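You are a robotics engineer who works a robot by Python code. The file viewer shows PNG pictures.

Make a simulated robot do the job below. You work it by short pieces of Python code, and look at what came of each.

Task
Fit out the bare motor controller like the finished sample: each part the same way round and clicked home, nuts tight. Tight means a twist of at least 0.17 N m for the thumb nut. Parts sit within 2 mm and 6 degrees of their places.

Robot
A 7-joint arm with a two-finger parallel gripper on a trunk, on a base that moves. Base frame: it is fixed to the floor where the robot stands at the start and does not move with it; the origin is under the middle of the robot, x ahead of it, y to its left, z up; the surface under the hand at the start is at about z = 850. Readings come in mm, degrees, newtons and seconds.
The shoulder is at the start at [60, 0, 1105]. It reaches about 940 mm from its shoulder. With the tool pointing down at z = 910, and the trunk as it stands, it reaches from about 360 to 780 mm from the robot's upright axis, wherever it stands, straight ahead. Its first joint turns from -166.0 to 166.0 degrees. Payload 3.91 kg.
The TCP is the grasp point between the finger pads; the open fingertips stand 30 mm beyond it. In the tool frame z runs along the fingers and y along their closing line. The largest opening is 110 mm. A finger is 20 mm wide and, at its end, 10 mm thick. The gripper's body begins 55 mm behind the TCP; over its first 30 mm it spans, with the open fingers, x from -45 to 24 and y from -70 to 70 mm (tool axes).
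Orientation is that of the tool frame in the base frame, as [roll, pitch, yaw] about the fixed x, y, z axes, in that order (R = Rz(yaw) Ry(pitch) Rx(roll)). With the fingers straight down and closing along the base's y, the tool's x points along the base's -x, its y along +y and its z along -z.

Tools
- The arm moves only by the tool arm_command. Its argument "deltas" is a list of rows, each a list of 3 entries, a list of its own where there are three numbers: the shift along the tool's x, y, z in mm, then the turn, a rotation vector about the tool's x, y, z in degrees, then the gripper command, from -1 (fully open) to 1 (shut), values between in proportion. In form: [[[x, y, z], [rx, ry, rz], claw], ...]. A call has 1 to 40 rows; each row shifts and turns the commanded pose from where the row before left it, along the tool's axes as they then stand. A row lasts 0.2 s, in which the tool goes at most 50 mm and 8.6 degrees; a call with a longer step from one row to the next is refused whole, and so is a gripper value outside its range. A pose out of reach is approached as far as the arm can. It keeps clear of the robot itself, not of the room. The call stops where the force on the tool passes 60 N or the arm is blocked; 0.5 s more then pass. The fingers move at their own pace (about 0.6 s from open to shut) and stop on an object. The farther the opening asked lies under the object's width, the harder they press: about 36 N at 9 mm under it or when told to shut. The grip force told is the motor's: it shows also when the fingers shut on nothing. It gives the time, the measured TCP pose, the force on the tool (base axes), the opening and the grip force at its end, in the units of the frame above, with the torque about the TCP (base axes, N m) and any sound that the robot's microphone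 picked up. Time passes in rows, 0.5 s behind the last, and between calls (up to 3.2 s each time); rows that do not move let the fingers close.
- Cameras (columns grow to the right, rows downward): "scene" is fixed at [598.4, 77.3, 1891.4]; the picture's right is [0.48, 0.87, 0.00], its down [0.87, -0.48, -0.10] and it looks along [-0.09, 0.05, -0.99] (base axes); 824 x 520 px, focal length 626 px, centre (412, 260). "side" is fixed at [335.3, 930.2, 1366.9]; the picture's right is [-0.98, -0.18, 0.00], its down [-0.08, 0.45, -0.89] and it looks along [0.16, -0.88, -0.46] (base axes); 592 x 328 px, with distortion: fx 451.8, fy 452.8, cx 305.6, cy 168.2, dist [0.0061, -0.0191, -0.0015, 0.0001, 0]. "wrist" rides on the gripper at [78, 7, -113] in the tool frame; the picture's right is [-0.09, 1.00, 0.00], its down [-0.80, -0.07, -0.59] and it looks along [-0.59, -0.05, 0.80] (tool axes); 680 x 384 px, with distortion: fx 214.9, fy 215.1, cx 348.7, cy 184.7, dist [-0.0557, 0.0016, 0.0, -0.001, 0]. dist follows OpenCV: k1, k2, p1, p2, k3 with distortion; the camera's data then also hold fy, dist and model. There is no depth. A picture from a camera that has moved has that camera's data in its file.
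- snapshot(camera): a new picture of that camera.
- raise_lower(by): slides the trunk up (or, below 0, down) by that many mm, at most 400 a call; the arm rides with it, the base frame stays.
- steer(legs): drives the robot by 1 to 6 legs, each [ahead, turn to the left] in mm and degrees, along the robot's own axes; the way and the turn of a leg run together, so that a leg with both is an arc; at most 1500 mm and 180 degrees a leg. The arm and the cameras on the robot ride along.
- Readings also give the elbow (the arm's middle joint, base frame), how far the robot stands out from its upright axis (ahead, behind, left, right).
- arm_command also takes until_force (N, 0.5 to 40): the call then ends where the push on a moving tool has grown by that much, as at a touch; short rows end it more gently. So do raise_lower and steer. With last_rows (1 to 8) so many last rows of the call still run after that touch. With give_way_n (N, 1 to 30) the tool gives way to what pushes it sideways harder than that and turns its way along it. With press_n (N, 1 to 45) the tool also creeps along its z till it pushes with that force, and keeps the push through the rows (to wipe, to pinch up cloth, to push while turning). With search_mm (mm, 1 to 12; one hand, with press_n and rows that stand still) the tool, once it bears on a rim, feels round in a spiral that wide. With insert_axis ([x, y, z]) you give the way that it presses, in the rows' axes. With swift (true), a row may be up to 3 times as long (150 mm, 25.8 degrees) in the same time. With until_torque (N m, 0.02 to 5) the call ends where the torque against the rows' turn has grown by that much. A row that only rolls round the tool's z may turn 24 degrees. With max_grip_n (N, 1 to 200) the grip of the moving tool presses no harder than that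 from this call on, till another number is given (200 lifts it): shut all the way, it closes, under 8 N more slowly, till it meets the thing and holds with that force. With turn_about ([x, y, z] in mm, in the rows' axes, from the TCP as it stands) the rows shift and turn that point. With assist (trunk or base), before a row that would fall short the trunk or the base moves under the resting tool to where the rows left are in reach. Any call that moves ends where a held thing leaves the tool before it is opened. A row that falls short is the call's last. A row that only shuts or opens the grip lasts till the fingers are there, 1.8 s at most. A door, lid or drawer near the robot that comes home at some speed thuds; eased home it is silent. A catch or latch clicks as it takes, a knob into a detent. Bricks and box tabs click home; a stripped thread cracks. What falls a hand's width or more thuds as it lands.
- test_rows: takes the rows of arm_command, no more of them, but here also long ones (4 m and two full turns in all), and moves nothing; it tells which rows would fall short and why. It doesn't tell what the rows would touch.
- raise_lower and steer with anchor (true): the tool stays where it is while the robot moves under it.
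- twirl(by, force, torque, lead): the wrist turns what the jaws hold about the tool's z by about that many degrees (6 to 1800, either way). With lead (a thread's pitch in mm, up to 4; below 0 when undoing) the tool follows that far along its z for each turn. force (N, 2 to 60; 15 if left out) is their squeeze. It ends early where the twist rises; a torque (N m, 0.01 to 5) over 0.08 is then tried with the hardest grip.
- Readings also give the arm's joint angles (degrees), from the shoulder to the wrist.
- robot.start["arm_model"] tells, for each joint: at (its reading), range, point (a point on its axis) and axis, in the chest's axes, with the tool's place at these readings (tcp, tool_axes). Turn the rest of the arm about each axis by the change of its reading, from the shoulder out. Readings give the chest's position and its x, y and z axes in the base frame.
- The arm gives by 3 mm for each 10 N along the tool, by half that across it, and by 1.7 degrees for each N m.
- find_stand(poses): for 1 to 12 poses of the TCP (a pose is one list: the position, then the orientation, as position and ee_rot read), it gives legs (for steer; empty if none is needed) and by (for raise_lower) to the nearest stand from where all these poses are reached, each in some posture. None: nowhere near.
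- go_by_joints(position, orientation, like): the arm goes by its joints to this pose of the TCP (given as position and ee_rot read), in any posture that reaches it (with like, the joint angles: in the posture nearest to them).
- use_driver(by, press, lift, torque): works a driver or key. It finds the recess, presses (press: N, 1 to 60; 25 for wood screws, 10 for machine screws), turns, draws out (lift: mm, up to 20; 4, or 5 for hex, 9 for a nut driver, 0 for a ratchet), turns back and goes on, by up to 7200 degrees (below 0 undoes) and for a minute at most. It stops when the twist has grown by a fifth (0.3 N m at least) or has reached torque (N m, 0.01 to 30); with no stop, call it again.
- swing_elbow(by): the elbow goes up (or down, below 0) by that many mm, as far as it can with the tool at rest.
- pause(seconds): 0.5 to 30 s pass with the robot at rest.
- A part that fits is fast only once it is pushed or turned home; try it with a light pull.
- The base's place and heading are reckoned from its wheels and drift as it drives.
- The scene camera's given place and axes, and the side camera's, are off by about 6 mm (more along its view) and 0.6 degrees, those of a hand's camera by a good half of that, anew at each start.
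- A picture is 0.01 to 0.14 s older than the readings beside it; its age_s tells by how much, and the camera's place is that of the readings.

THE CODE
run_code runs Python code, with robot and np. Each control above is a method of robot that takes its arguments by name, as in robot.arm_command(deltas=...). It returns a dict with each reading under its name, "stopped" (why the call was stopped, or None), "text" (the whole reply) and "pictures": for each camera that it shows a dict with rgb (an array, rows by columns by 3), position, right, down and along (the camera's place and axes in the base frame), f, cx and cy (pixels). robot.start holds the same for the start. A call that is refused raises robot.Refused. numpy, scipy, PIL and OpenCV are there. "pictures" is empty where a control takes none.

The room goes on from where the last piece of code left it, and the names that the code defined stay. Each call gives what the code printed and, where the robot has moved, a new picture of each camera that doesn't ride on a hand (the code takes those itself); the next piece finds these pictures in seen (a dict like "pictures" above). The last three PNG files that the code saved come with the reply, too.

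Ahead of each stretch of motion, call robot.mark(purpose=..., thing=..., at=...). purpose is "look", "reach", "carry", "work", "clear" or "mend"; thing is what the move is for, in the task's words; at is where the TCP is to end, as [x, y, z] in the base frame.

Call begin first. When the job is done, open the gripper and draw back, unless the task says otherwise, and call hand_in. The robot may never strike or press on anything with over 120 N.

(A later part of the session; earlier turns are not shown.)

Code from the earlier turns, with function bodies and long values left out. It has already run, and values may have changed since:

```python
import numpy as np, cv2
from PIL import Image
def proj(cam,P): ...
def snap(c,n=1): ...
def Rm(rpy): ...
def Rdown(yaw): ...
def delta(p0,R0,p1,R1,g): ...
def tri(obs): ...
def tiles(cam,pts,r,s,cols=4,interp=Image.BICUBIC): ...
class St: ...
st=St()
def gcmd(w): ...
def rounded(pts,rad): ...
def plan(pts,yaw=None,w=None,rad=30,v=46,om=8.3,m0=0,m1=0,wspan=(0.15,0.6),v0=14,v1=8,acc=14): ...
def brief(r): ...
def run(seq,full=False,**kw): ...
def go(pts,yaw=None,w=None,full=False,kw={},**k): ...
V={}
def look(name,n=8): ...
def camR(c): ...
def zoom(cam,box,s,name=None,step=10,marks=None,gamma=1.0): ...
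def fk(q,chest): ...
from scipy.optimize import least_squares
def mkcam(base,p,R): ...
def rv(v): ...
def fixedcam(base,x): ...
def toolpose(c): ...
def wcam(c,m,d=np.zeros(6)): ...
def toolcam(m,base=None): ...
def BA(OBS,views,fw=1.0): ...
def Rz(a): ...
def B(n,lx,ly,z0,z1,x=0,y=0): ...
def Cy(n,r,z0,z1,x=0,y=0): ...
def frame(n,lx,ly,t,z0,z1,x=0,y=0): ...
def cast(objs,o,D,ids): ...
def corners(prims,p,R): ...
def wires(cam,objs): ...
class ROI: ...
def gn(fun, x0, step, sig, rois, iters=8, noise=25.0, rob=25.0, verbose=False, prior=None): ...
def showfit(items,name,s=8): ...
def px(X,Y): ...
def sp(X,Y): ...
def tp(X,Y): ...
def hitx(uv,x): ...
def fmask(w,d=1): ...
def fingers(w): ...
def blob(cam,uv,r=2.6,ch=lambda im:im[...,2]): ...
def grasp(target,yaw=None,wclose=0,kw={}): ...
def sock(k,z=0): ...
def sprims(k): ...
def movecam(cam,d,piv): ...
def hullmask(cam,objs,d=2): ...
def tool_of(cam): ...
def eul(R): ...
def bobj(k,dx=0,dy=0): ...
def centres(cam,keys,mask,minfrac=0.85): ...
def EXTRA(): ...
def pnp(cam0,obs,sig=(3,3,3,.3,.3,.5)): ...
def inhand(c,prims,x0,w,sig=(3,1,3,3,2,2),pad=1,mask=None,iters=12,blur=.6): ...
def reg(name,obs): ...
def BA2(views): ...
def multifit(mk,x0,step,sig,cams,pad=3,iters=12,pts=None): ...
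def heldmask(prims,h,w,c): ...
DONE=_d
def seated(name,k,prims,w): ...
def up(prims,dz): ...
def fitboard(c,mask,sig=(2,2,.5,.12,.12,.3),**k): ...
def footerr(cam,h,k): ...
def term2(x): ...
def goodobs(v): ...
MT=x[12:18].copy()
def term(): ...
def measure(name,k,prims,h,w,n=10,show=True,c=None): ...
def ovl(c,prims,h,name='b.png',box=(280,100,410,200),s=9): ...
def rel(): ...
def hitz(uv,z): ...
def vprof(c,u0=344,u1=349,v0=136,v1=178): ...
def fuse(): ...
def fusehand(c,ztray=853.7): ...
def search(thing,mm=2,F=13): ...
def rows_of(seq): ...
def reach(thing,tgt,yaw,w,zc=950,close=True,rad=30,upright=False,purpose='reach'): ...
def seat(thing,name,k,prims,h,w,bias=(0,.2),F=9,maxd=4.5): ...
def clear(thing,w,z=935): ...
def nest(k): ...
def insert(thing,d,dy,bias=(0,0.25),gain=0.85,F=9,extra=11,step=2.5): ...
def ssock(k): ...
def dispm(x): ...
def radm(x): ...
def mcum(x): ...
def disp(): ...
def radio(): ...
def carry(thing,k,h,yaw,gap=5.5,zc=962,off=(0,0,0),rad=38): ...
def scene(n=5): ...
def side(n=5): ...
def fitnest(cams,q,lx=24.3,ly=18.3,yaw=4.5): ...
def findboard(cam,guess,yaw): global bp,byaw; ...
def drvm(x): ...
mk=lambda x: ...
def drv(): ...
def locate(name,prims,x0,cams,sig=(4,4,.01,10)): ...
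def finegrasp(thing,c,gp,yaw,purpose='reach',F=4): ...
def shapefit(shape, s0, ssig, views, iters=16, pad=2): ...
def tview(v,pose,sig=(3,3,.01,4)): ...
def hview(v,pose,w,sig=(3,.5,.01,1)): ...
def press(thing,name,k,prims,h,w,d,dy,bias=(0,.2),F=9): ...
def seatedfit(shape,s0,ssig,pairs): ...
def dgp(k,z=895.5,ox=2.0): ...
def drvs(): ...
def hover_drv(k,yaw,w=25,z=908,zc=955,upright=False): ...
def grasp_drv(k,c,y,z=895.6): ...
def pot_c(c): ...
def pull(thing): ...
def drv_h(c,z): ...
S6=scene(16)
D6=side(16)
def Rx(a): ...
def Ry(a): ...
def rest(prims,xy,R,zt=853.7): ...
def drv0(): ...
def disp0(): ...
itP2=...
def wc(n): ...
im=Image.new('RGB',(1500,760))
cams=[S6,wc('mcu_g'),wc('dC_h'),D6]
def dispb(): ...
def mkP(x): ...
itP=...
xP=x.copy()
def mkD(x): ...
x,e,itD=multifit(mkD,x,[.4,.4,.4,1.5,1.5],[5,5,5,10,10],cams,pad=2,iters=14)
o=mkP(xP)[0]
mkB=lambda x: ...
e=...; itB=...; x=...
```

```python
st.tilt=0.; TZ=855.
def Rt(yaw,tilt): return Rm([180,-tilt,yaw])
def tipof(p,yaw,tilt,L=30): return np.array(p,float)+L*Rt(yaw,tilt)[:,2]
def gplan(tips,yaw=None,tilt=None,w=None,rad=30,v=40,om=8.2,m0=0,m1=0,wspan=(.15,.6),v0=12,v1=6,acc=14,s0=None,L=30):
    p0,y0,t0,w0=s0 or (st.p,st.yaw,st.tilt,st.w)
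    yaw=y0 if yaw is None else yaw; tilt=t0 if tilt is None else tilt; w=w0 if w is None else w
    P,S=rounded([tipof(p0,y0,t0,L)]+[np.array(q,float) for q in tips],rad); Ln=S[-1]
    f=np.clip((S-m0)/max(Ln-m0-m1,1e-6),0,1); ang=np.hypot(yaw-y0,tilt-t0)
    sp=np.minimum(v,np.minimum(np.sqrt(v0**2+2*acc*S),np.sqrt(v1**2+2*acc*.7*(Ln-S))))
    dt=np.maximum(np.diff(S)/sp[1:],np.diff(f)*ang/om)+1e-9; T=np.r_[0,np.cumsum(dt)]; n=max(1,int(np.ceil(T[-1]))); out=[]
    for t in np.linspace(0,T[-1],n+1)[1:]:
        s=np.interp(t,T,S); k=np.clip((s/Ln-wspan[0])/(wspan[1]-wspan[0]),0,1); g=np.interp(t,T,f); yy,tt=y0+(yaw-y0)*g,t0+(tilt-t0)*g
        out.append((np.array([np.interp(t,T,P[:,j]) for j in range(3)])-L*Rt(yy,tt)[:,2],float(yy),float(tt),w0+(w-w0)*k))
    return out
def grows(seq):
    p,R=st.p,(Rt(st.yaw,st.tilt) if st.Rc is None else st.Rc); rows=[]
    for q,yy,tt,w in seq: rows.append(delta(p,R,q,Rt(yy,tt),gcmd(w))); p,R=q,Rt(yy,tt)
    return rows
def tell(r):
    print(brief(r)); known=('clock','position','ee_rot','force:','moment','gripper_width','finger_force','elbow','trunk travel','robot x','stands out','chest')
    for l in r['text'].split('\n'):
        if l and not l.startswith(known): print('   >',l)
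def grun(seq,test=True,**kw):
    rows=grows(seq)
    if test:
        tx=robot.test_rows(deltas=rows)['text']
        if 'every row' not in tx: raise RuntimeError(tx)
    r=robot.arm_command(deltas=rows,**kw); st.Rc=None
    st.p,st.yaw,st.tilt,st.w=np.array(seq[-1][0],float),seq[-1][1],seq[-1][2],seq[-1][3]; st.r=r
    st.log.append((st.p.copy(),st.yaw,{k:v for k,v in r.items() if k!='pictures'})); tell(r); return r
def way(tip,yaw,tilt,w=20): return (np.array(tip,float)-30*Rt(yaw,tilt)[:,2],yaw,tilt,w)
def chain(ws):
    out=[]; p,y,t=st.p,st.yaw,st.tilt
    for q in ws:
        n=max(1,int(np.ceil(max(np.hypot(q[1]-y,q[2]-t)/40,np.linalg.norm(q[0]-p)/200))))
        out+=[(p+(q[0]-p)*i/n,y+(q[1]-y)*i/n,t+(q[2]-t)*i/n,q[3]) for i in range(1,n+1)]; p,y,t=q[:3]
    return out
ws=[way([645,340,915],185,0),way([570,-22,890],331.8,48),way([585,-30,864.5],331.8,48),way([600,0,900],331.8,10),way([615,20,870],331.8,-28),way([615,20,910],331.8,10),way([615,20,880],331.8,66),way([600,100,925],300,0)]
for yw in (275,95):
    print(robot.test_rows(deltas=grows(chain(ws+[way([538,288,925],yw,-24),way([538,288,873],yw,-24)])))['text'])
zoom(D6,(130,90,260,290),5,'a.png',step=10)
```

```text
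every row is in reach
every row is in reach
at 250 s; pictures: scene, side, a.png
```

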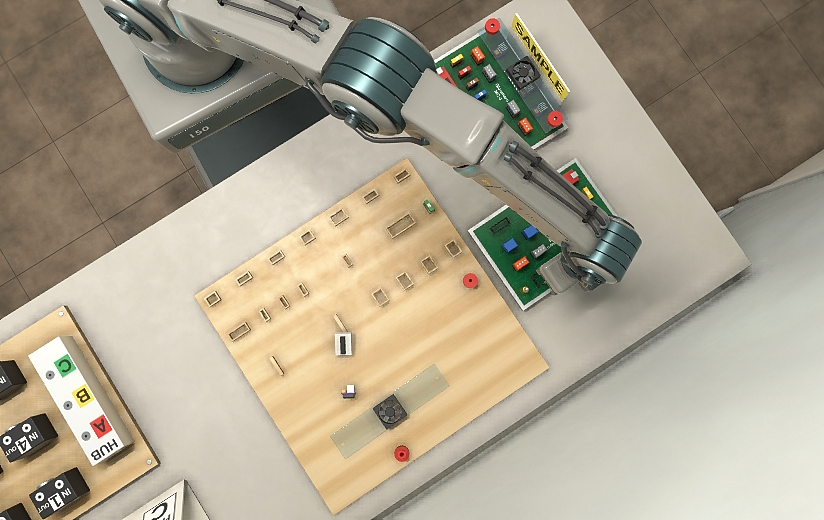

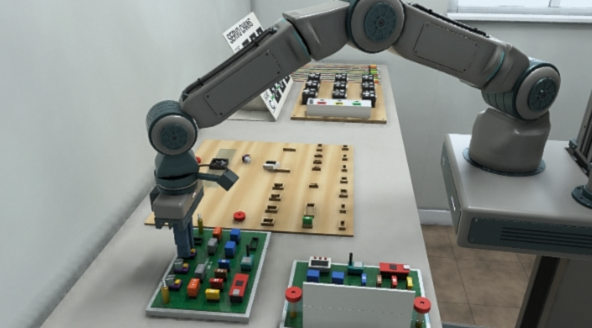

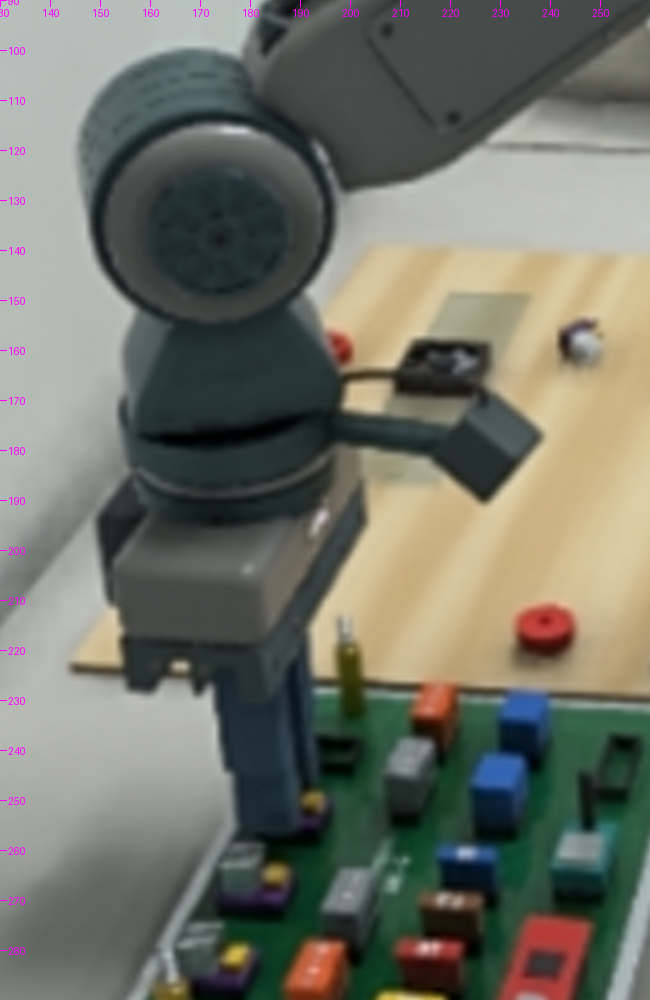

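```python
clear('driver',20,945)
tipP=np.array([584.8,-29.6,864.9]); yP=331.8; ax=Rt(yP,48)[:,2]
robot.mark(purpose='mend',thing='display',at=[float(v) for v in tipP-30*ax])
seq=gplan([[st.p[0],st.p[1],928],np.r_[(tipP-70*ax)[:2],925],tipP-50*ax,tipP-16*ax],yP,48,38,rad=25,m0=10,m1=45,v0=16,v1=5)
print(len(seq)); r=grun(seq)
c=look('dp_h',8); cw=wc('dp_h')
x,e,it=multifit(mkP,xP,[.4,.4,.4,1.5,1.5,1.5],[3,3,2,2,2,1],[cw],pad=2,iters=14); print(x,e,xP)
zoom(c,(280,100,410,200),9,'a.png',gamma=.8,marks=wires(cw,mkP(x)))
p_,R_=toolpose(c); print(p_,eul(R_),'tip',p_+30*R_[:,2])
```

```text
t=252.0 pos=[645.7, 340.3, 944.2] rot=[180.0, 0.4, -175.1] F=[0.2, 0.3, 0.6] M=[-0.01, 0.02, -0.01] w=19.9 gf=0.0 stopped=None
   > joints allow a turn about the tool's z of: [170.0, -220.0]
22
t=256.8 pos=[554.4, -13.3, 896.7] rot=[-179.6, -48.5, -28.5] F=[-0.7, -0.5, 0.1] M=[0.01, 0.03, 0.03] w=37.9 gf=0.2 stopped=None
   > joint angles: [-15.7, 40.1, -7.5, 131.4, -139.4, 38.6, -2.4]
   > joints allow a turn about the tool's z of: [270.0, -210.0]
[584.27 -28.47 862.46  61.69  16.66 178.47] 17.26484273291685 [582.25 -28.25 864.46  61.8   13.8  180.09]
[554.21 -13.27 896.14] [-179.69  -48.48  -28.43] tip [574.04 -23.82 876.25]
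at 257 s; pictures: scene, side, a.png
```

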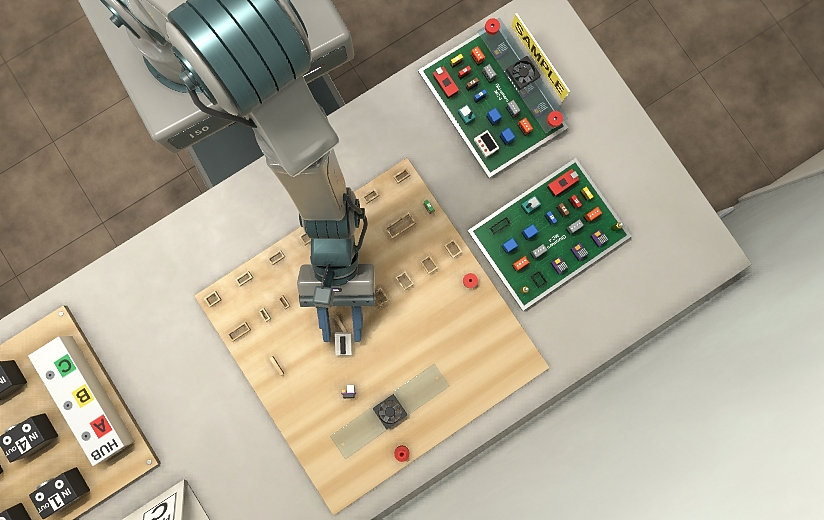

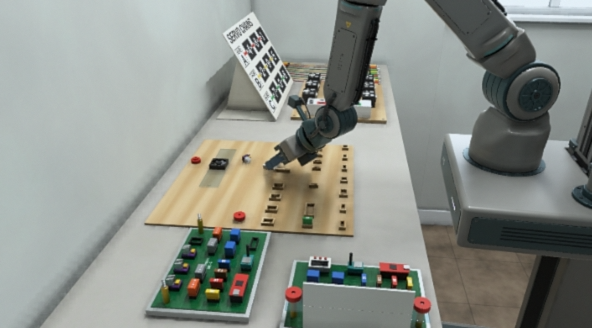

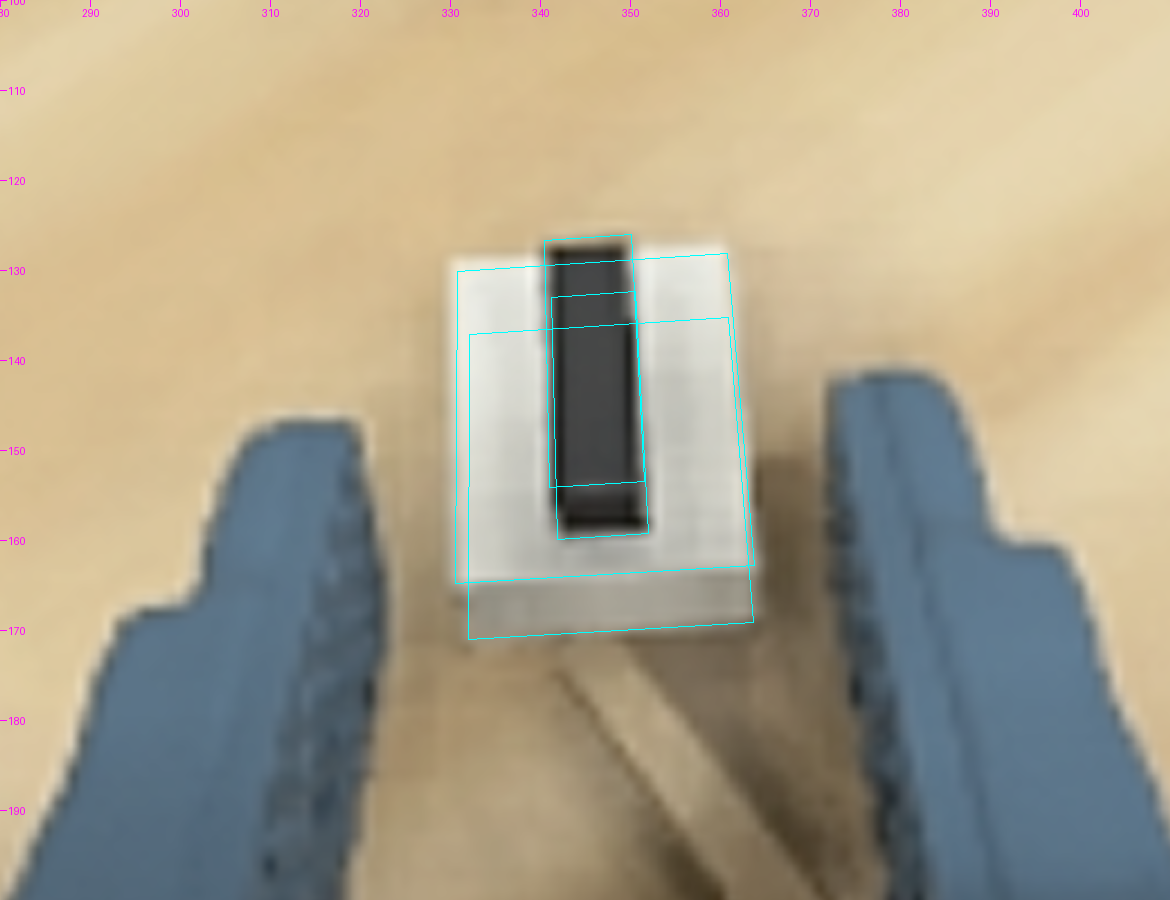

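```python
def gfine(thing,c,tip,yaw=None,tilt=None,F=4,close=True,purpose='mend',step=4.5):
    p_,R_=toolpose(c); dlt=np.array(tip)-(p_+30*R_[:,2]); t0=tipof(st.p,st.yaw,st.tilt); t1=t0+dlt
    yaw=st.yaw if yaw is None else yaw; tilt=st.tilt if tilt is None else tilt; ax=Rt(yaw,tilt)[:,2]
    robot.mark(purpose=purpose,thing=thing,at=[float(v) for v in np.array(tip)-30*ax])
    L=dlt@ax; mid=t1-ax*max(L-3,0); n=max(1,int(np.ceil((L-3)/step)))
    seq=[way(mid,yaw,tilt,st.w)]+[way(mid+(t1-mid)*(i+1)/n,yaw,tilt,st.w) for i in range(n)]
    if close: seq.append(way(t1,yaw,tilt,0))
    return grun(seq,until_force=F)
r=gfine('display',c,[585.4,-29.9,865.3])
c=look('dp_g',8); cw=wc('dp_g')
x,e,it=multifit(mkP,np.r_[583.5,-28.4,863.3,61.7,14.5,180],[.4,.4,.4,1.5,1.5,1.5],[3,3,1.5,1,1.5,.5],[cw],pad=2,iters=14); print(x,e)
zoom(c,(280,100,410,200),9,'a.png',gamma=.8,marks=wires(cw,mkP(x)))
p_,R_=toolpose(c); print(p_,eul(R_),'tip',p_+30*R_[:,2])
```

```text
t=258.8 pos=[565.1, -18.3, 886.5] rot=[-179.6, -48.5, -28.5] F=[0.2, 0.1, -0.5] M=[-0.03, -0.01, -0.01] w=24.7 gf=35.8 stopped=None
   > joint angles: [-14.4, 42.2, -7.4, 129.2, -140.7, 38.4, -2.0]
   > joints allow a turn about the tool's z of: [270.0, -200.0]
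[583.75 -28.19 863.25  62.61  18.7  181.14] 24.37916241099547
[565.46 -19.15 886.56] [-179.56  -48.38  -28.58] tip [585.26 -29.67 866.64]
at 259 s; pictures: scene, side, a.png
```

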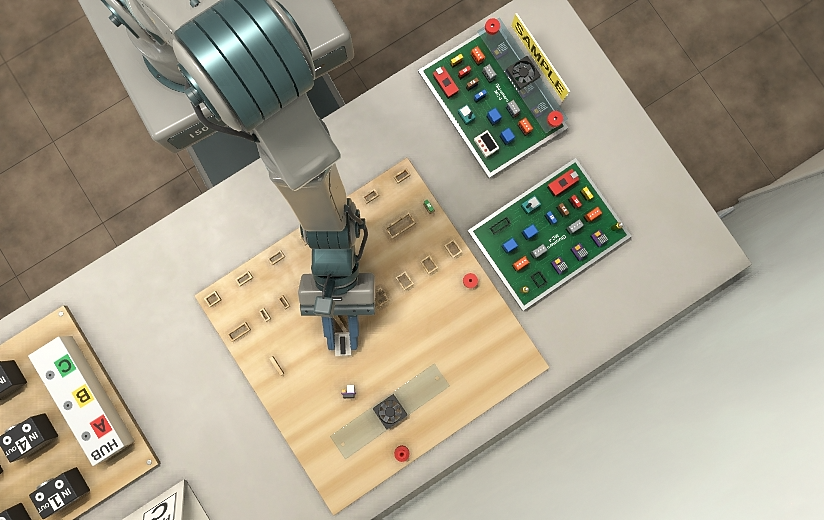

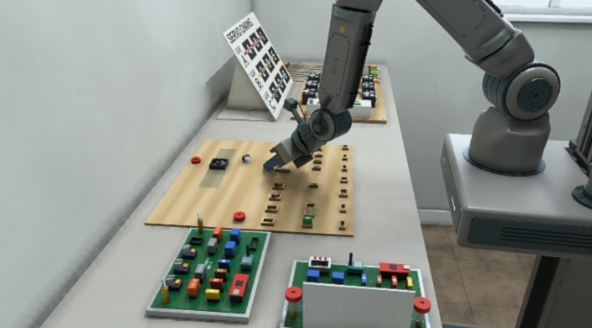

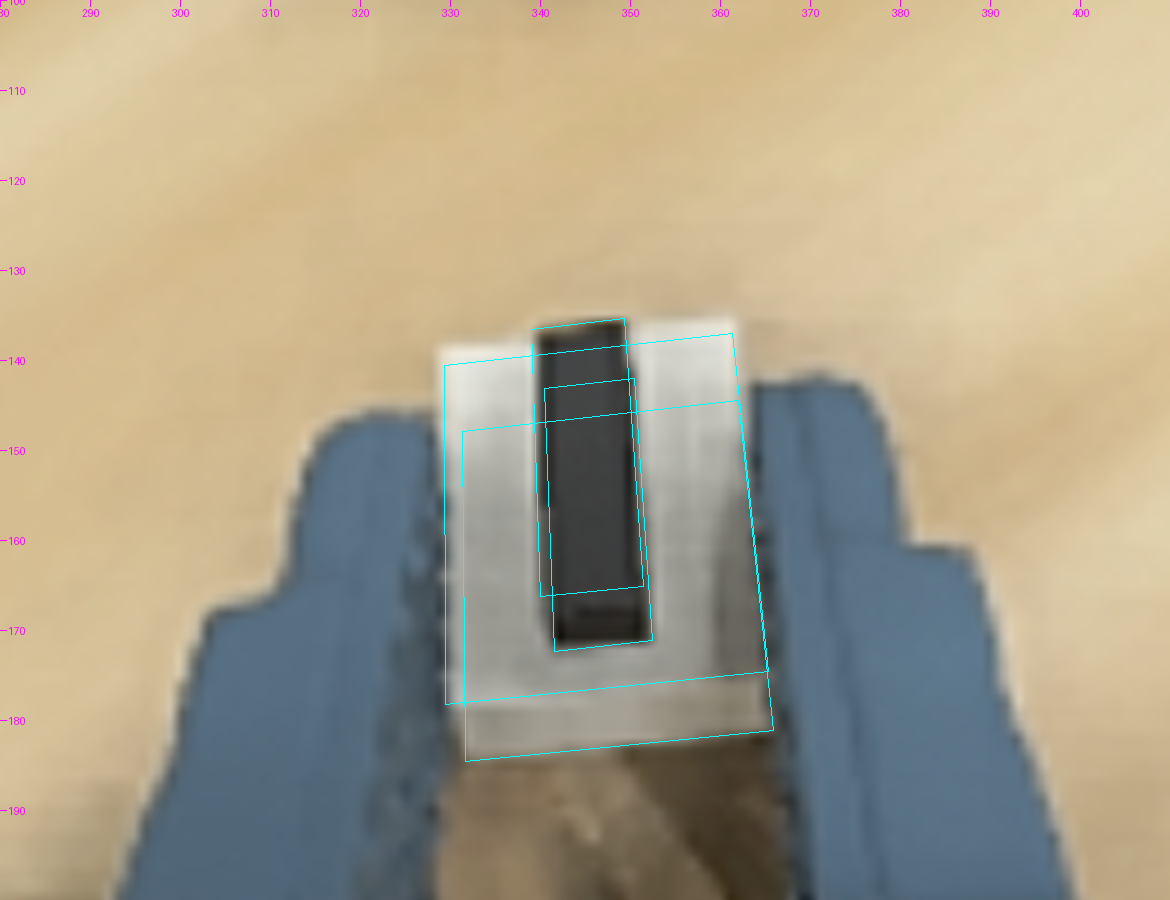

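```python
views=[wc('mcu_g'),wc('dC_h'),wc('dp_h'),wc('dp_g'),S6]
def shp(s): return [B('body',s[0],s[1],18-s[2],18),B('plug',s[3],s[4],18-s[2]-s[5],18-s[2])]
def mkV(x,i):
    R=Rz(x[6])@Rx(x[7])@Ry(180); return [(shp(x[:6]),x[8+3*i:11+3*i]-R@np.array([0,0,13.5]),R)]
x0=np.r_[26,36,9,8,28,6,61.8,14.5,np.tile([583,-28.3,863.8],5)]
rr=[ROI(v,corners(*mkV(x0,i)[0]),pad=3,mask=fmask(v['gw']+(1.5 if i==3 else 0),1) if 'gw' in v else None) for i,v in enumerate(views)]
cache={}
def f(x):
    out=[]
    for i,a in enumerate(rr):
        key=(i,x[:8].tobytes(),x[8+3*i:11+3*i].tobytes(),a.wt.sum())
        if key not in cache: cache[key]=(a.res(views[i],mkV(x,i)),a.last)
        out.append(cache[key][0]); a.last=cache[key][1]
    return out
x,sd,e=gn(f,x0,np.r_[[.4]*6,1,1,[.4]*15],np.r_[.02,1,1,1,1,2,2,4,[1.5]*15],rr,noise=12,iters=16)
print(x[:8],e); print(x[8:].reshape(-1,3)); xV=x.copy()
showfit([(a,views[i],mkV(x,i)) for i,a in enumerate(rr)],'b.png')
zoom(c,(280,100,410,200),9,'a.png',gamma=.8,marks=wires(views[3],mkV(x,3)))
```

```text
[26.1  36.27  9.44  8.03 28.27  5.98 61.9  14.94] 19.690263825044976
[[582.57 -28.35 863.6 ]
 [582.38 -26.07 862.94]
 [584.27 -28.7  863.07]
 [584.33 -28.18 863.67]
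 [581.52 -27.55 866.29]]
at 259 s; pictures: b.png, a.png
```

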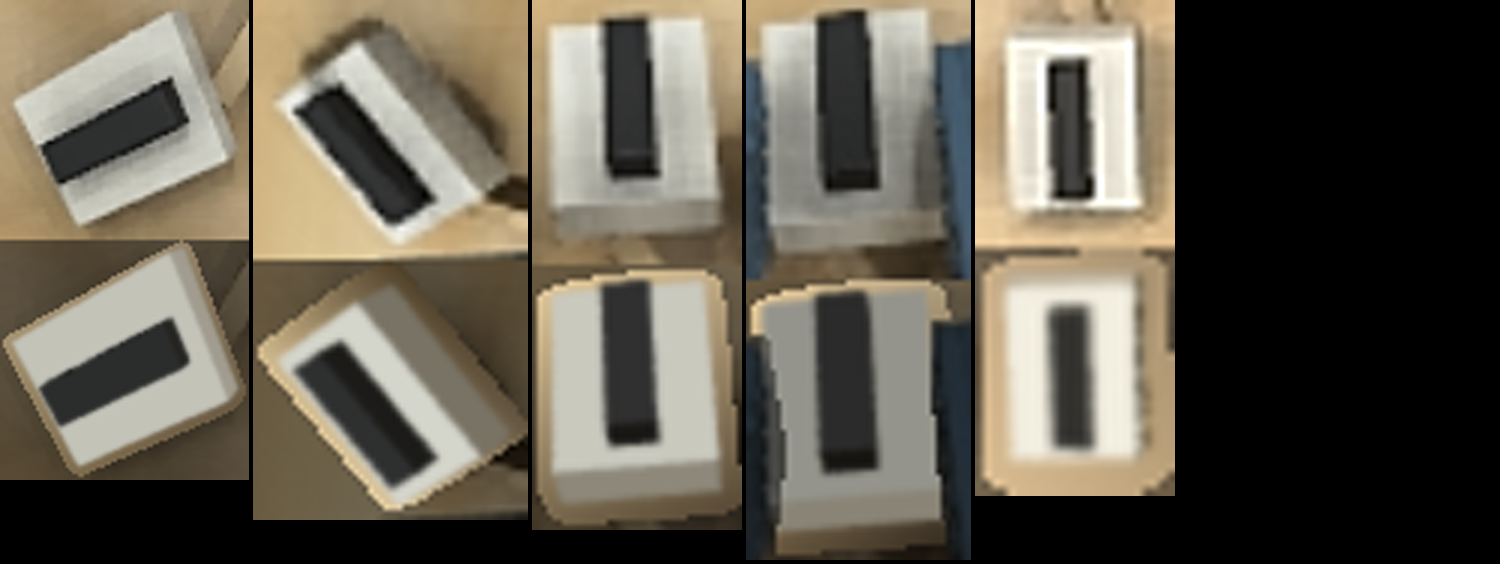

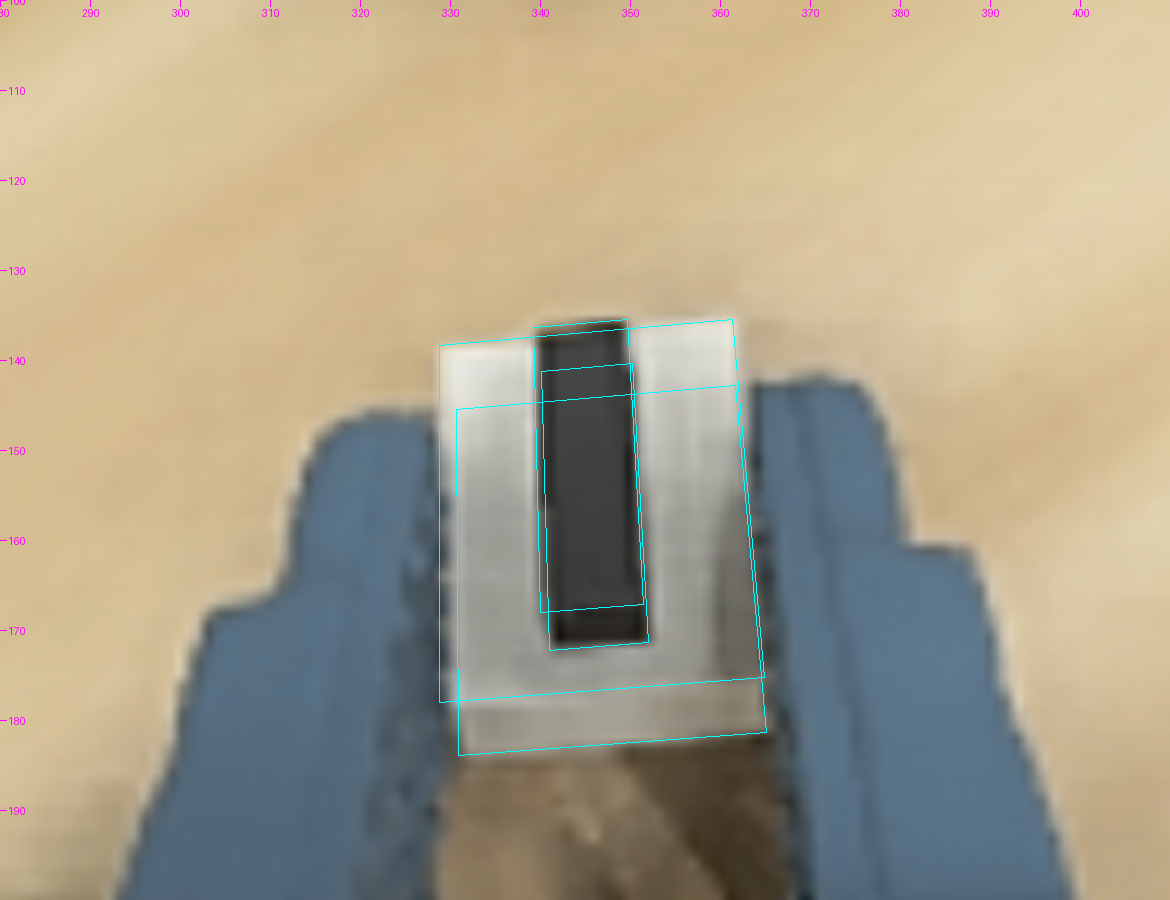

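```python
p_,R_=toolpose(c); ct=R_.T@(np.array([584.0,-28.3,863.5])-(p_+30*R_[:,2])); print(ct)
T1=-26.3; R1=Rt(yP,T1); tipE=np.array([612,22,TZ+18.1])-R1@ct; print(tipE)
robot.mark(purpose='mend',thing='display',at=[float(v) for v in tipE-30*R1[:,2]])
t0=tipof(st.p,st.yaw,st.tilt)
seq=gplan([np.r_[t0[:2],903],np.r_[tipE[:2],903],tipE+[0,0,5]],yP,T1,rad=20,m0=14,m1=12,v0=7,v1=4)
r=grun(seq)
c=look('dp_e0',6); D7=side(8)
p_,R_=toolpose(c); print('centre now',p_+30*R_[:,2]+R_@ct)
u,v=proj(D7,[612,22,875]); zoom(D7,(u-30,v-40,u+30,v+20),12,'b.png')
zoom(c,(280,100,410,200),9,'a.png',gamma=.8)
```

```text
[-3.52 -0.6   0.77]
[614.8   19.82 872.23]
t=261.7 pos=[625.8, 13.7, 905.3] rot=[-179.6, 25.7, -27.9] F=[-0.1, 0.0, -0.8] M=[-0.01, -0.01, 0.0] w=24.7 gf=35.7 stopped=None
   > joint angles: [-18.1, 65.3, -41.2, 69.1, -135.6, -86.5, 1.3]
   > joints allow a turn about the tool's z of: [180.0, -190.0]
centre now [611.66  21.82 879.5 ]
at 262 s; pictures: scene, side, b.png, a.png
```

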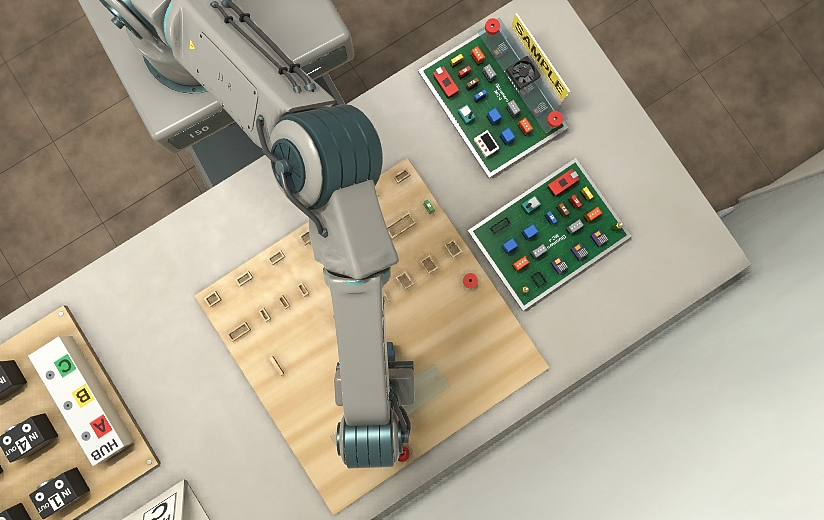

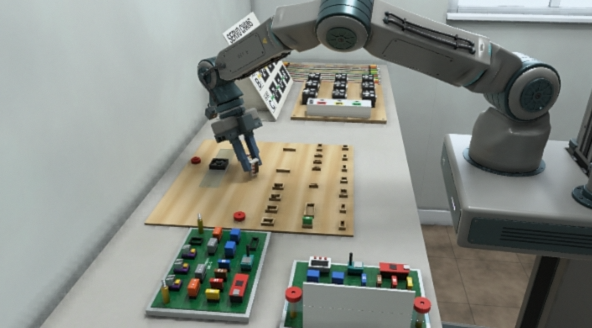

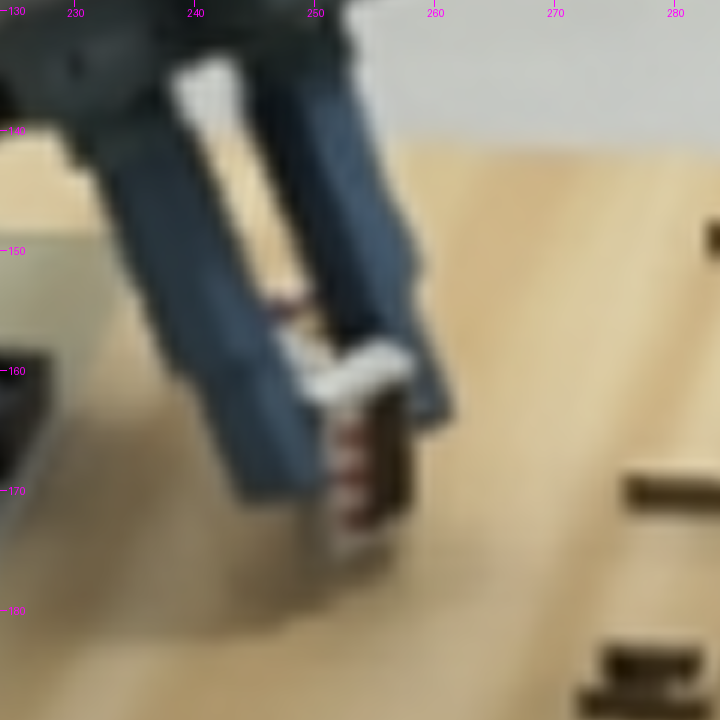

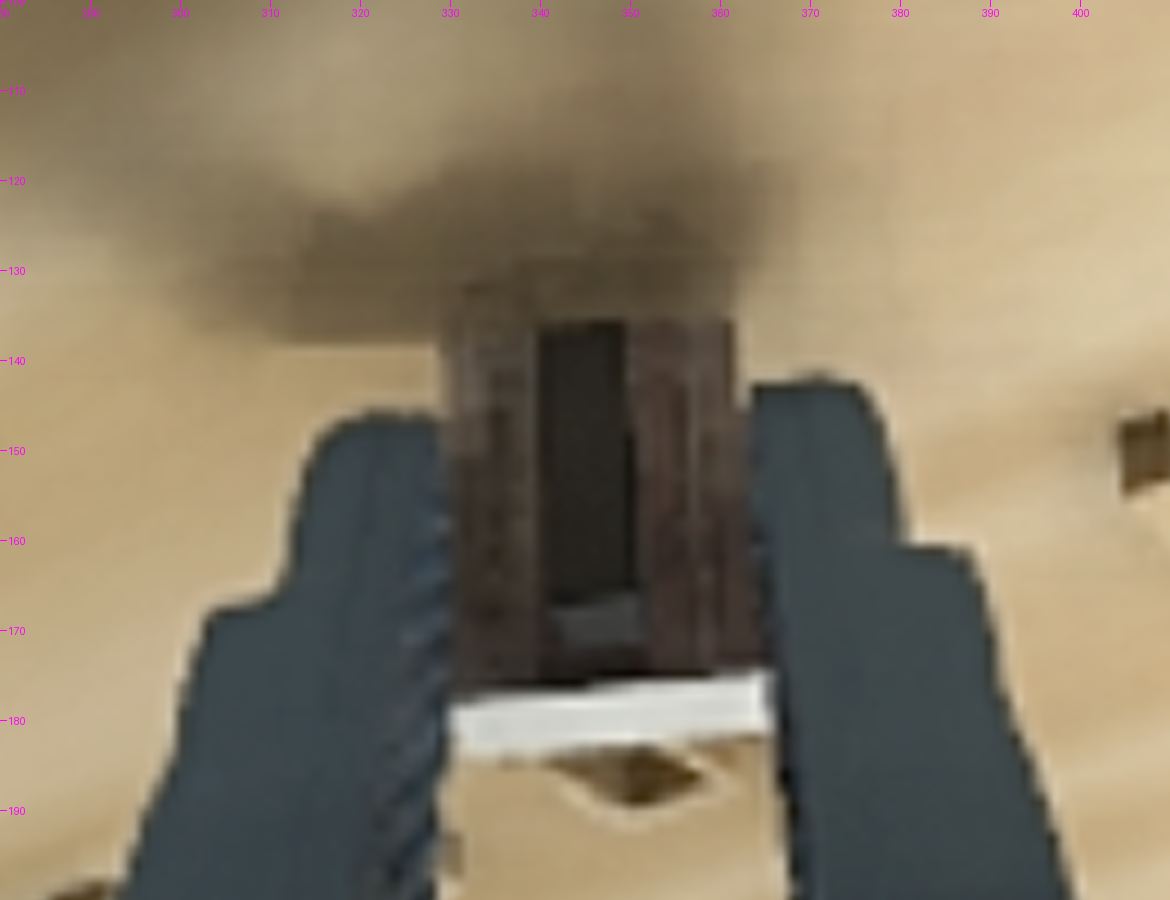

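```python
def gdown(thing,dz,F=2.5,step=1.5,purpose='mend'):
    robot.mark(purpose=purpose,thing=thing,at=[float(v) for v in st.p-[0,0,dz-3]])
    n=int(np.ceil(dz/step)); z0=st.r['position'][2]; p0=st.p.copy()
    r=grun([(p0-[0,0,dz*(i+1)/n],st.yaw,st.tilt,st.w) for i in range(n)],until_force=F)
    if r['stopped']: st.p[2]=p0[2]-(z0-r['position'][2])-0.3*max(0,r['force'][2])
    print('sank',z0-r['position'][2]); return r
r=gdown('display',10.5)
c=look('dp_e1',6); zoom(c,(280,100,410,200),9,'a.png',gamma=.8)
p_,R_=toolpose(c); cE=p_+30*R_[:,2]+R_@ct; print('centre now',cE)
```

```text
t=263.7 pos=[625.3, 12.2, 898.3] rot=[-179.5, 25.7, -27.9] F=[0.0, -0.3, 1.0] M=[-0.02, 0.07, 0.03] w=24.7 gf=35.6 stopped=stopped in row 7: the force on the tool changed by as much as was asked; the commanded pose now lies on the row's line, as far along as the tool got
   > joint angles: [-18.1, 65.9, -41.0, 69.1, -135.4, -85.9, 1.2]
   > joints allow a turn about the tool's z of: [180.0, -190.0]
   > stopped in row 7: the force on the tool changed by as much as was asked; the commanded pose now lies on the row's line, as far along as the tool got
sank 7.0
centre now [610.52  21.15 871.85]
at 264 s; pictures: scene, side, a.png
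```

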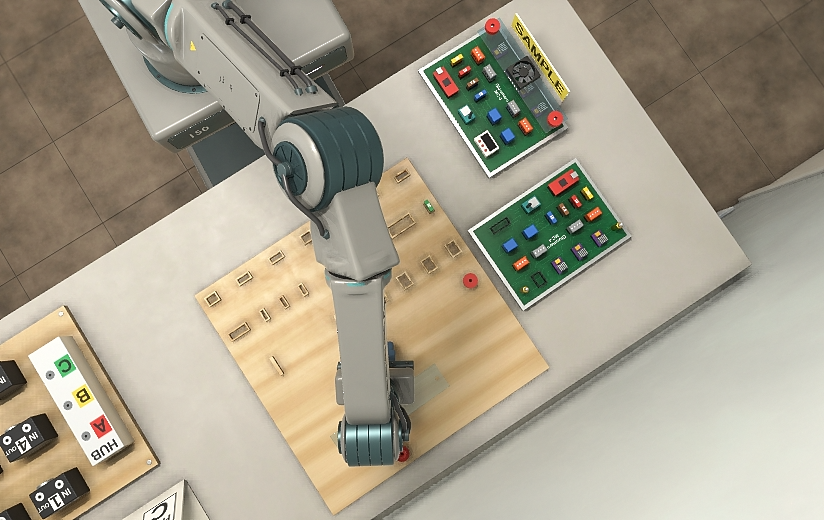

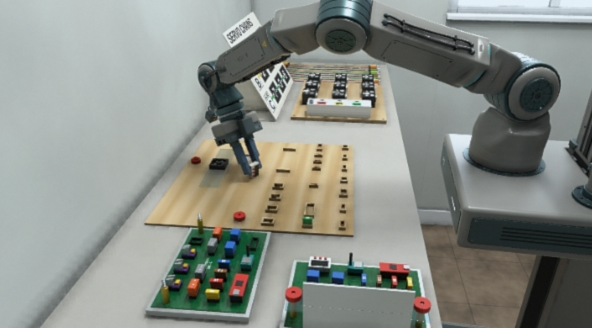

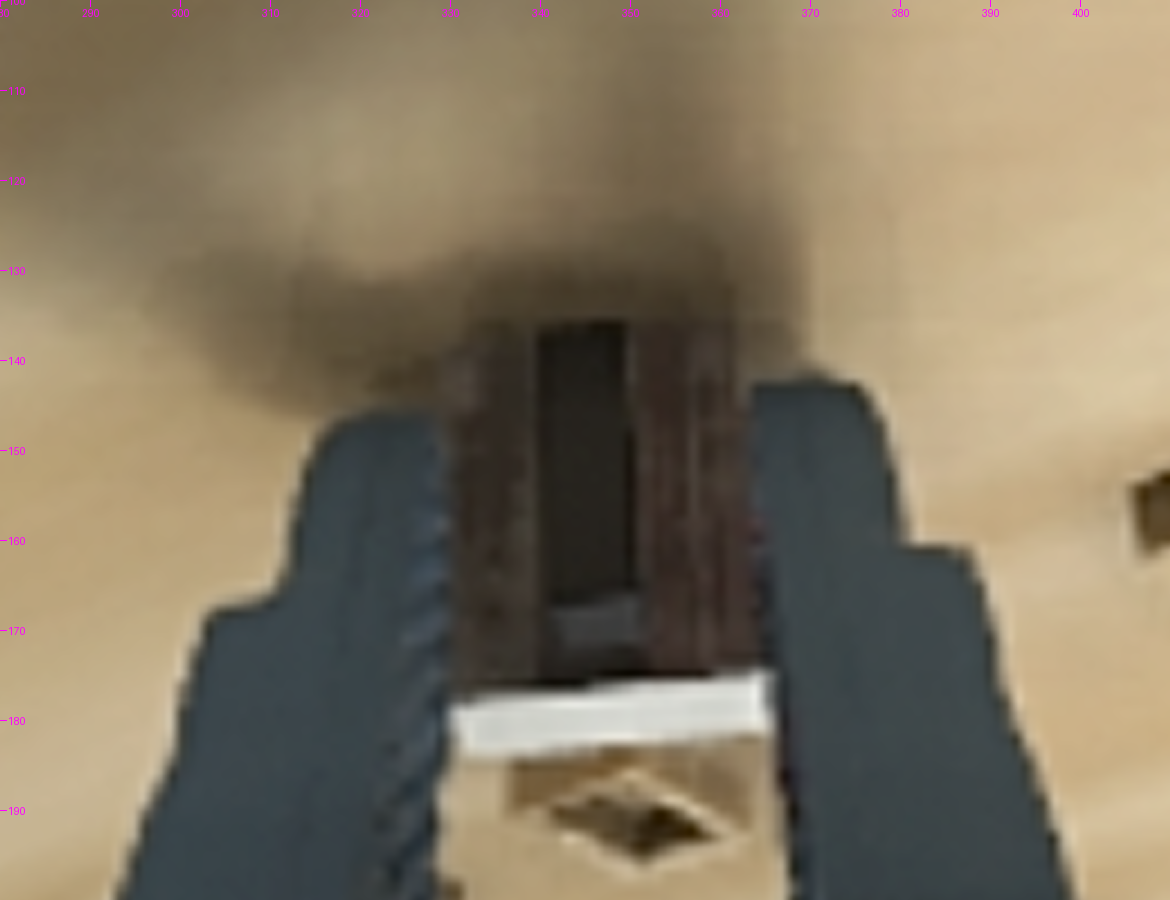

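```python
print(DONE['rel1'],DONE['radio'])
hd=np.array([np.cos(np.radians(yP)),np.sin(np.radians(yP)),0]); A2=64
tip2=cE+hd*3.5+[0,0,3.5]
p_,R_=toolpose(c); off=tipof(st.p,st.yaw,st.tilt)-(p_+30*R_[:,2]); print(off)
robot.mark(purpose='mend',thing='display',at=[float(v) for v in tip2-30*Rt(yP,A2)[:,2]])
seq=[(st.p.copy(),st.yaw,st.tilt,56)]
t0=tipof(st.p,st.yaw,st.tilt); n=12
for i in range(1,n+1):
    k=i/n; seq.append(way(t0+(tip2+[0,0,3]-hd*2-t0)*min(1,2*k)+[0,0,4*np.sin(np.pi*k)],yP,T1+(A2-T1)*k,56 if i<n-1 else 40))
r=grun(seq)
c=look('dp_h2',8); cw=wc('dp_h2')
def dispf(): 
    p=disp(); return [B('body',26.1,36.2,8.7,18.07)]+p[1:]+[B('plug',8,28.2,2.7,8.7)]
def mkE(x):
    R=Rz(x[3])@Rx(x[4]); return [(dispf(),np.array(x[:3])-R@np.array([0,0,13.4]),R)]
x0=np.r_[cE,yP-90,-90]; print(mkE(x0)[0][2])
x,e,it=multifit(mkE,x0,[.4,.4,.4,1.5,1.5],[3,3,1.5,3,1],[cw],pad=2,iters=14); print(x,e); xE=x.copy()
zoom(c,(280,100,410,200),9,'a.png',gamma=.8,marks=wires(cw,mkE(x)))
p_,R_=toolpose(c); print(p_,eul(R_),'tip',p_+30*R_[:,2])
```

```text
[('b', 'body', (np.float64(-7.368805344802051), np.float64(7.368805344802051)), (np.float64(-9.227181148652997), np.float64(9.227181148652997)), (np.float64(8.829937630139092), np.float64(23.686787443454516)))] [('b', 'body', (np.float64(-8.8), np.float64(8.8)), (np.float64(-12.7), np.float64(12.7)), (np.float64(9.0), np.float64(16.8))), ('b', 'can', (np.float64(-6.9), np.float64(6.9)), (np.float64(-2.6500000000000004), np.float64(10.85)), (np.float64(16.8), np.float64(19.3))), ('c', 'ant', (0, np.float64(-8.3)), 2.3, (np.float64(16.8), np.float64(41.5)))]
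[ 1.47  0.85 -1.08]
t=267.0 pos=[589.5, 33.5, 893.7] rot=[-179.9, -64.6, -28.5] F=[0.1, -0.1, 0.1] M=[0.02, -0.03, 0.05] w=40.0 gf=0.0 stopped=None
   > joint angles: [-28.8, 49.9, -11.8, 125.2, -130.8, 54.1, 2.0]
   > joints allow a turn about the tool's z of: [240.0, -240.0]
[[-0.47  0.    0.88]
 [-0.88 -0.   -0.47]
 [ 0.   -1.    0.  ]]
[610.12  22.45 873.38 242.69 -77.09] 29.323423862826534
[588.85  33.57 893.09] [-179.96  -64.6   -28.46] tip [612.69  20.68 880.22]
at 267 s; pictures: scene, side, a.png
```

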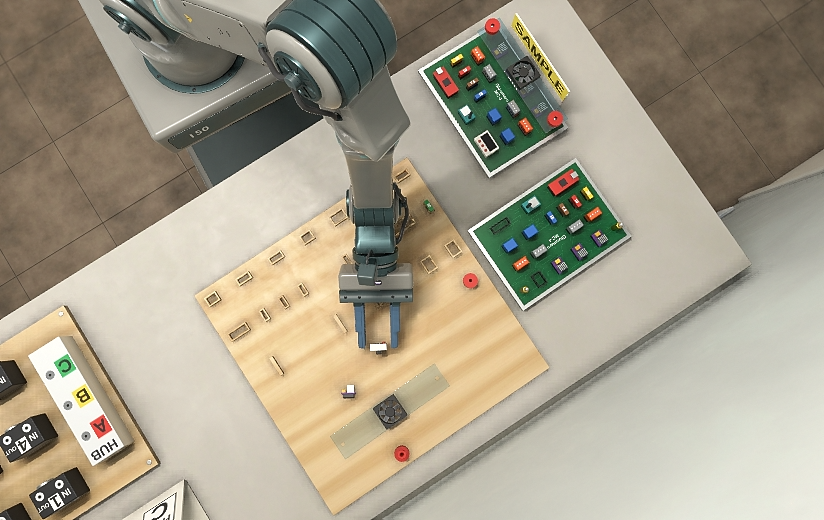

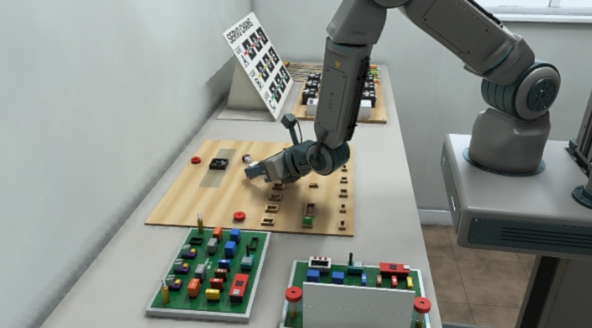

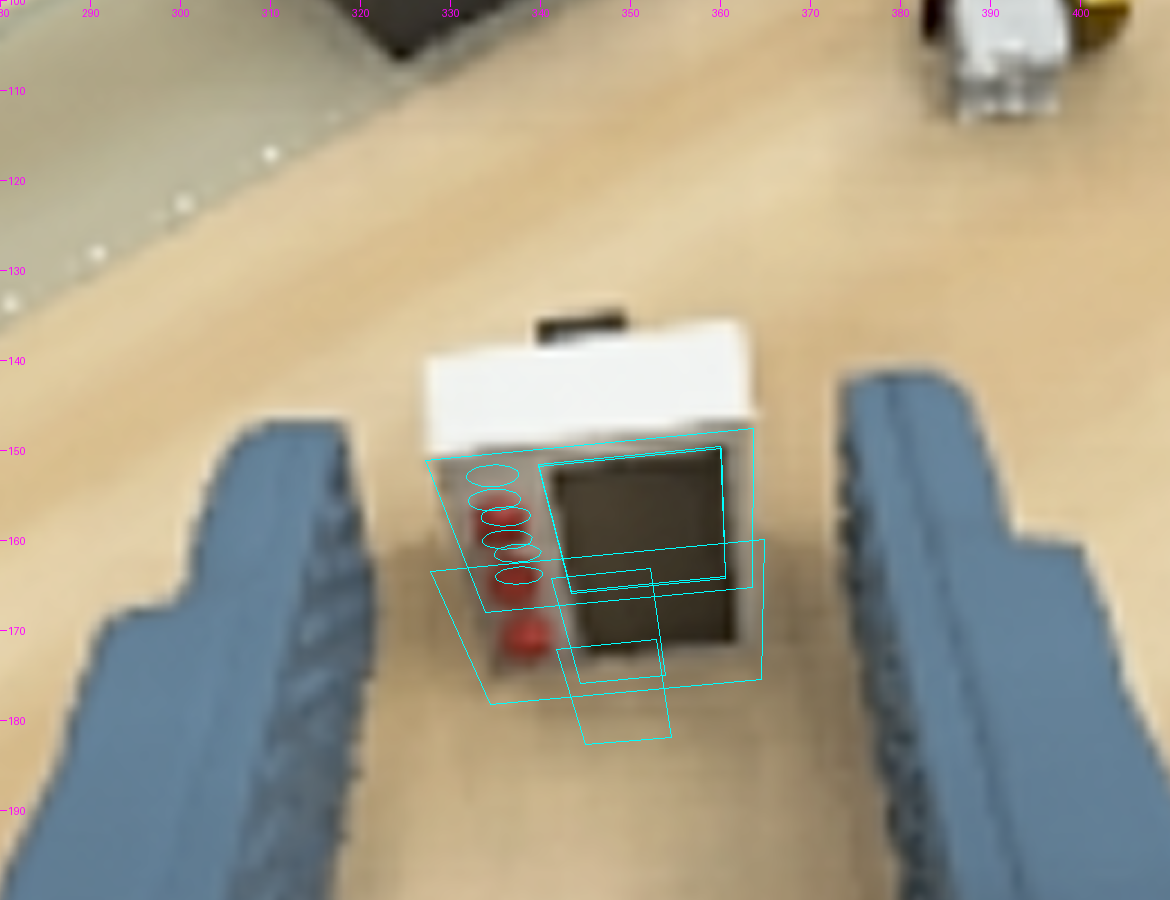

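```python
x0=np.r_[cE,yP-90,90]; S7=scene(8)
x,e,it=multifit(mkE,x0,[.4,.4,.4,1.5,1.5],[3,3,1.5,3,.3],[cw],pad=2,iters=14); print(x,e); xE=x.copy()
zoom(c,(280,100,410,200),9,'a.png',gamma=.8,marks=wires(cw,mkE(x)))
o=mkE(x)[0]; tip=p_+30*R_[:,2]; print('tip in part',o[2].T@(tip-o[1]))
```

```text
[615.36  20.62 866.16 247.83  98.56] 32.76943911280589
tip in part [ 0.96 14.27 13.77]
at 267 s; pictures: a.png
```

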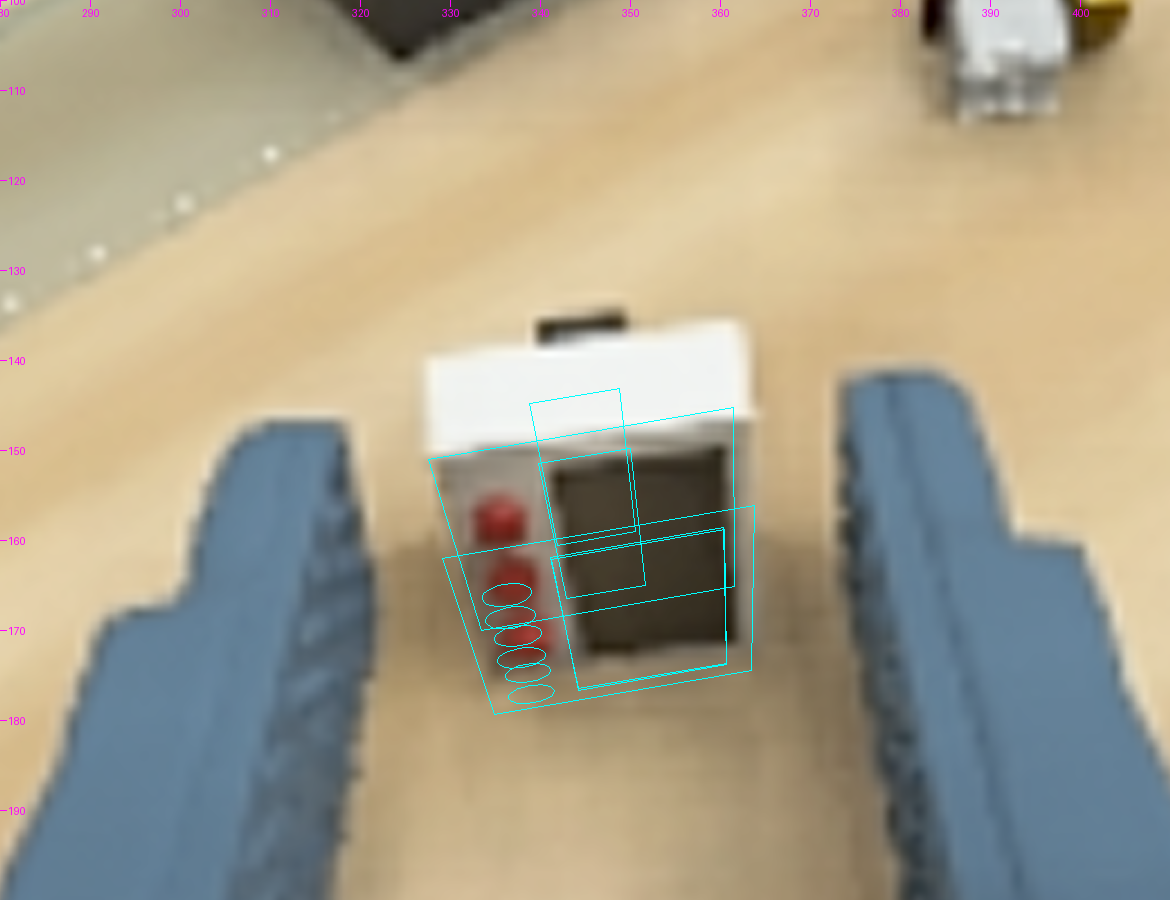

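```python
Qp=np.array([[-13,18.1,8.7],[13,18.1,8.7],[13,18.1,18.07],[-13,18.1,18.07],[-4.28,14.92,18.2],[10.49,14.92,18.2],[10.49,-14.92,18.2],[-4.28,-14.92,18.2],[-4,14.1,2.7],[4,14.1,2.7]])
U=np.array([(327.3,139.7),(362.3,135.3),(363.7,146.3),(327.5,150.4),(341.3,152.3),(360.6,149.5),(361.7,171.2),(345,172.8),(339.6,135.7),(349.6,134.6)])
def fE(x):
    o=mkE(x)[0]; return (proj(cw,Qp@o[2].T+o[1])-U).ravel()
s=least_squares(fE,x0); print(s.x,s.fun.round(1))
s2=least_squares(lambda x:fE(np.r_[x,90]),x0[:4]); print(s2.x,s2.fun.round(1))
x,e,it=multifit(mkE,s.x,[.4,.4,.4,1.5,1.5],[3,3,1.5,3,2],[cw],pad=2,iters=10); print(x,e)
zoom(c,(280,100,410,200),9,'a.png',gamma=.8,marks=wires(cw,mkE(x)))
D7=side(8); im=Image.new('RGB',(1400,700))
for j,cam in enumerate((S7,D7)):
    u,v=proj(cam,cE); im.paste(zoom(cam,(u-25,v-25,u+25,v+25),14,marks=wires(cam,mkE(x))[:2]),(700*j,0))
im.save('b.png')
```

```text
[614.95  19.6  874.91 244.34  90.35] [-0.1  0.4  0.2  0.5  0.4 -0.3  0.2  0.  -0.9 -0.5  0.2 -0.2  0.2 -0.4 -0.5  0.1 -0.1  0.2  0.3  0.1]
[615.03  19.57 874.71 244.36] [-0.1  0.4  0.2  0.5  0.4 -0.4  0.3 -0.1 -0.9 -0.6  0.1 -0.2  0.2 -0.3 -0.5  0.2 -0.1  0.3  0.3  0.1]
[612.97  20.53 877.6  244.31  90.34] 13.745298590248987
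at 267 s; pictures: a.png, b.png
```

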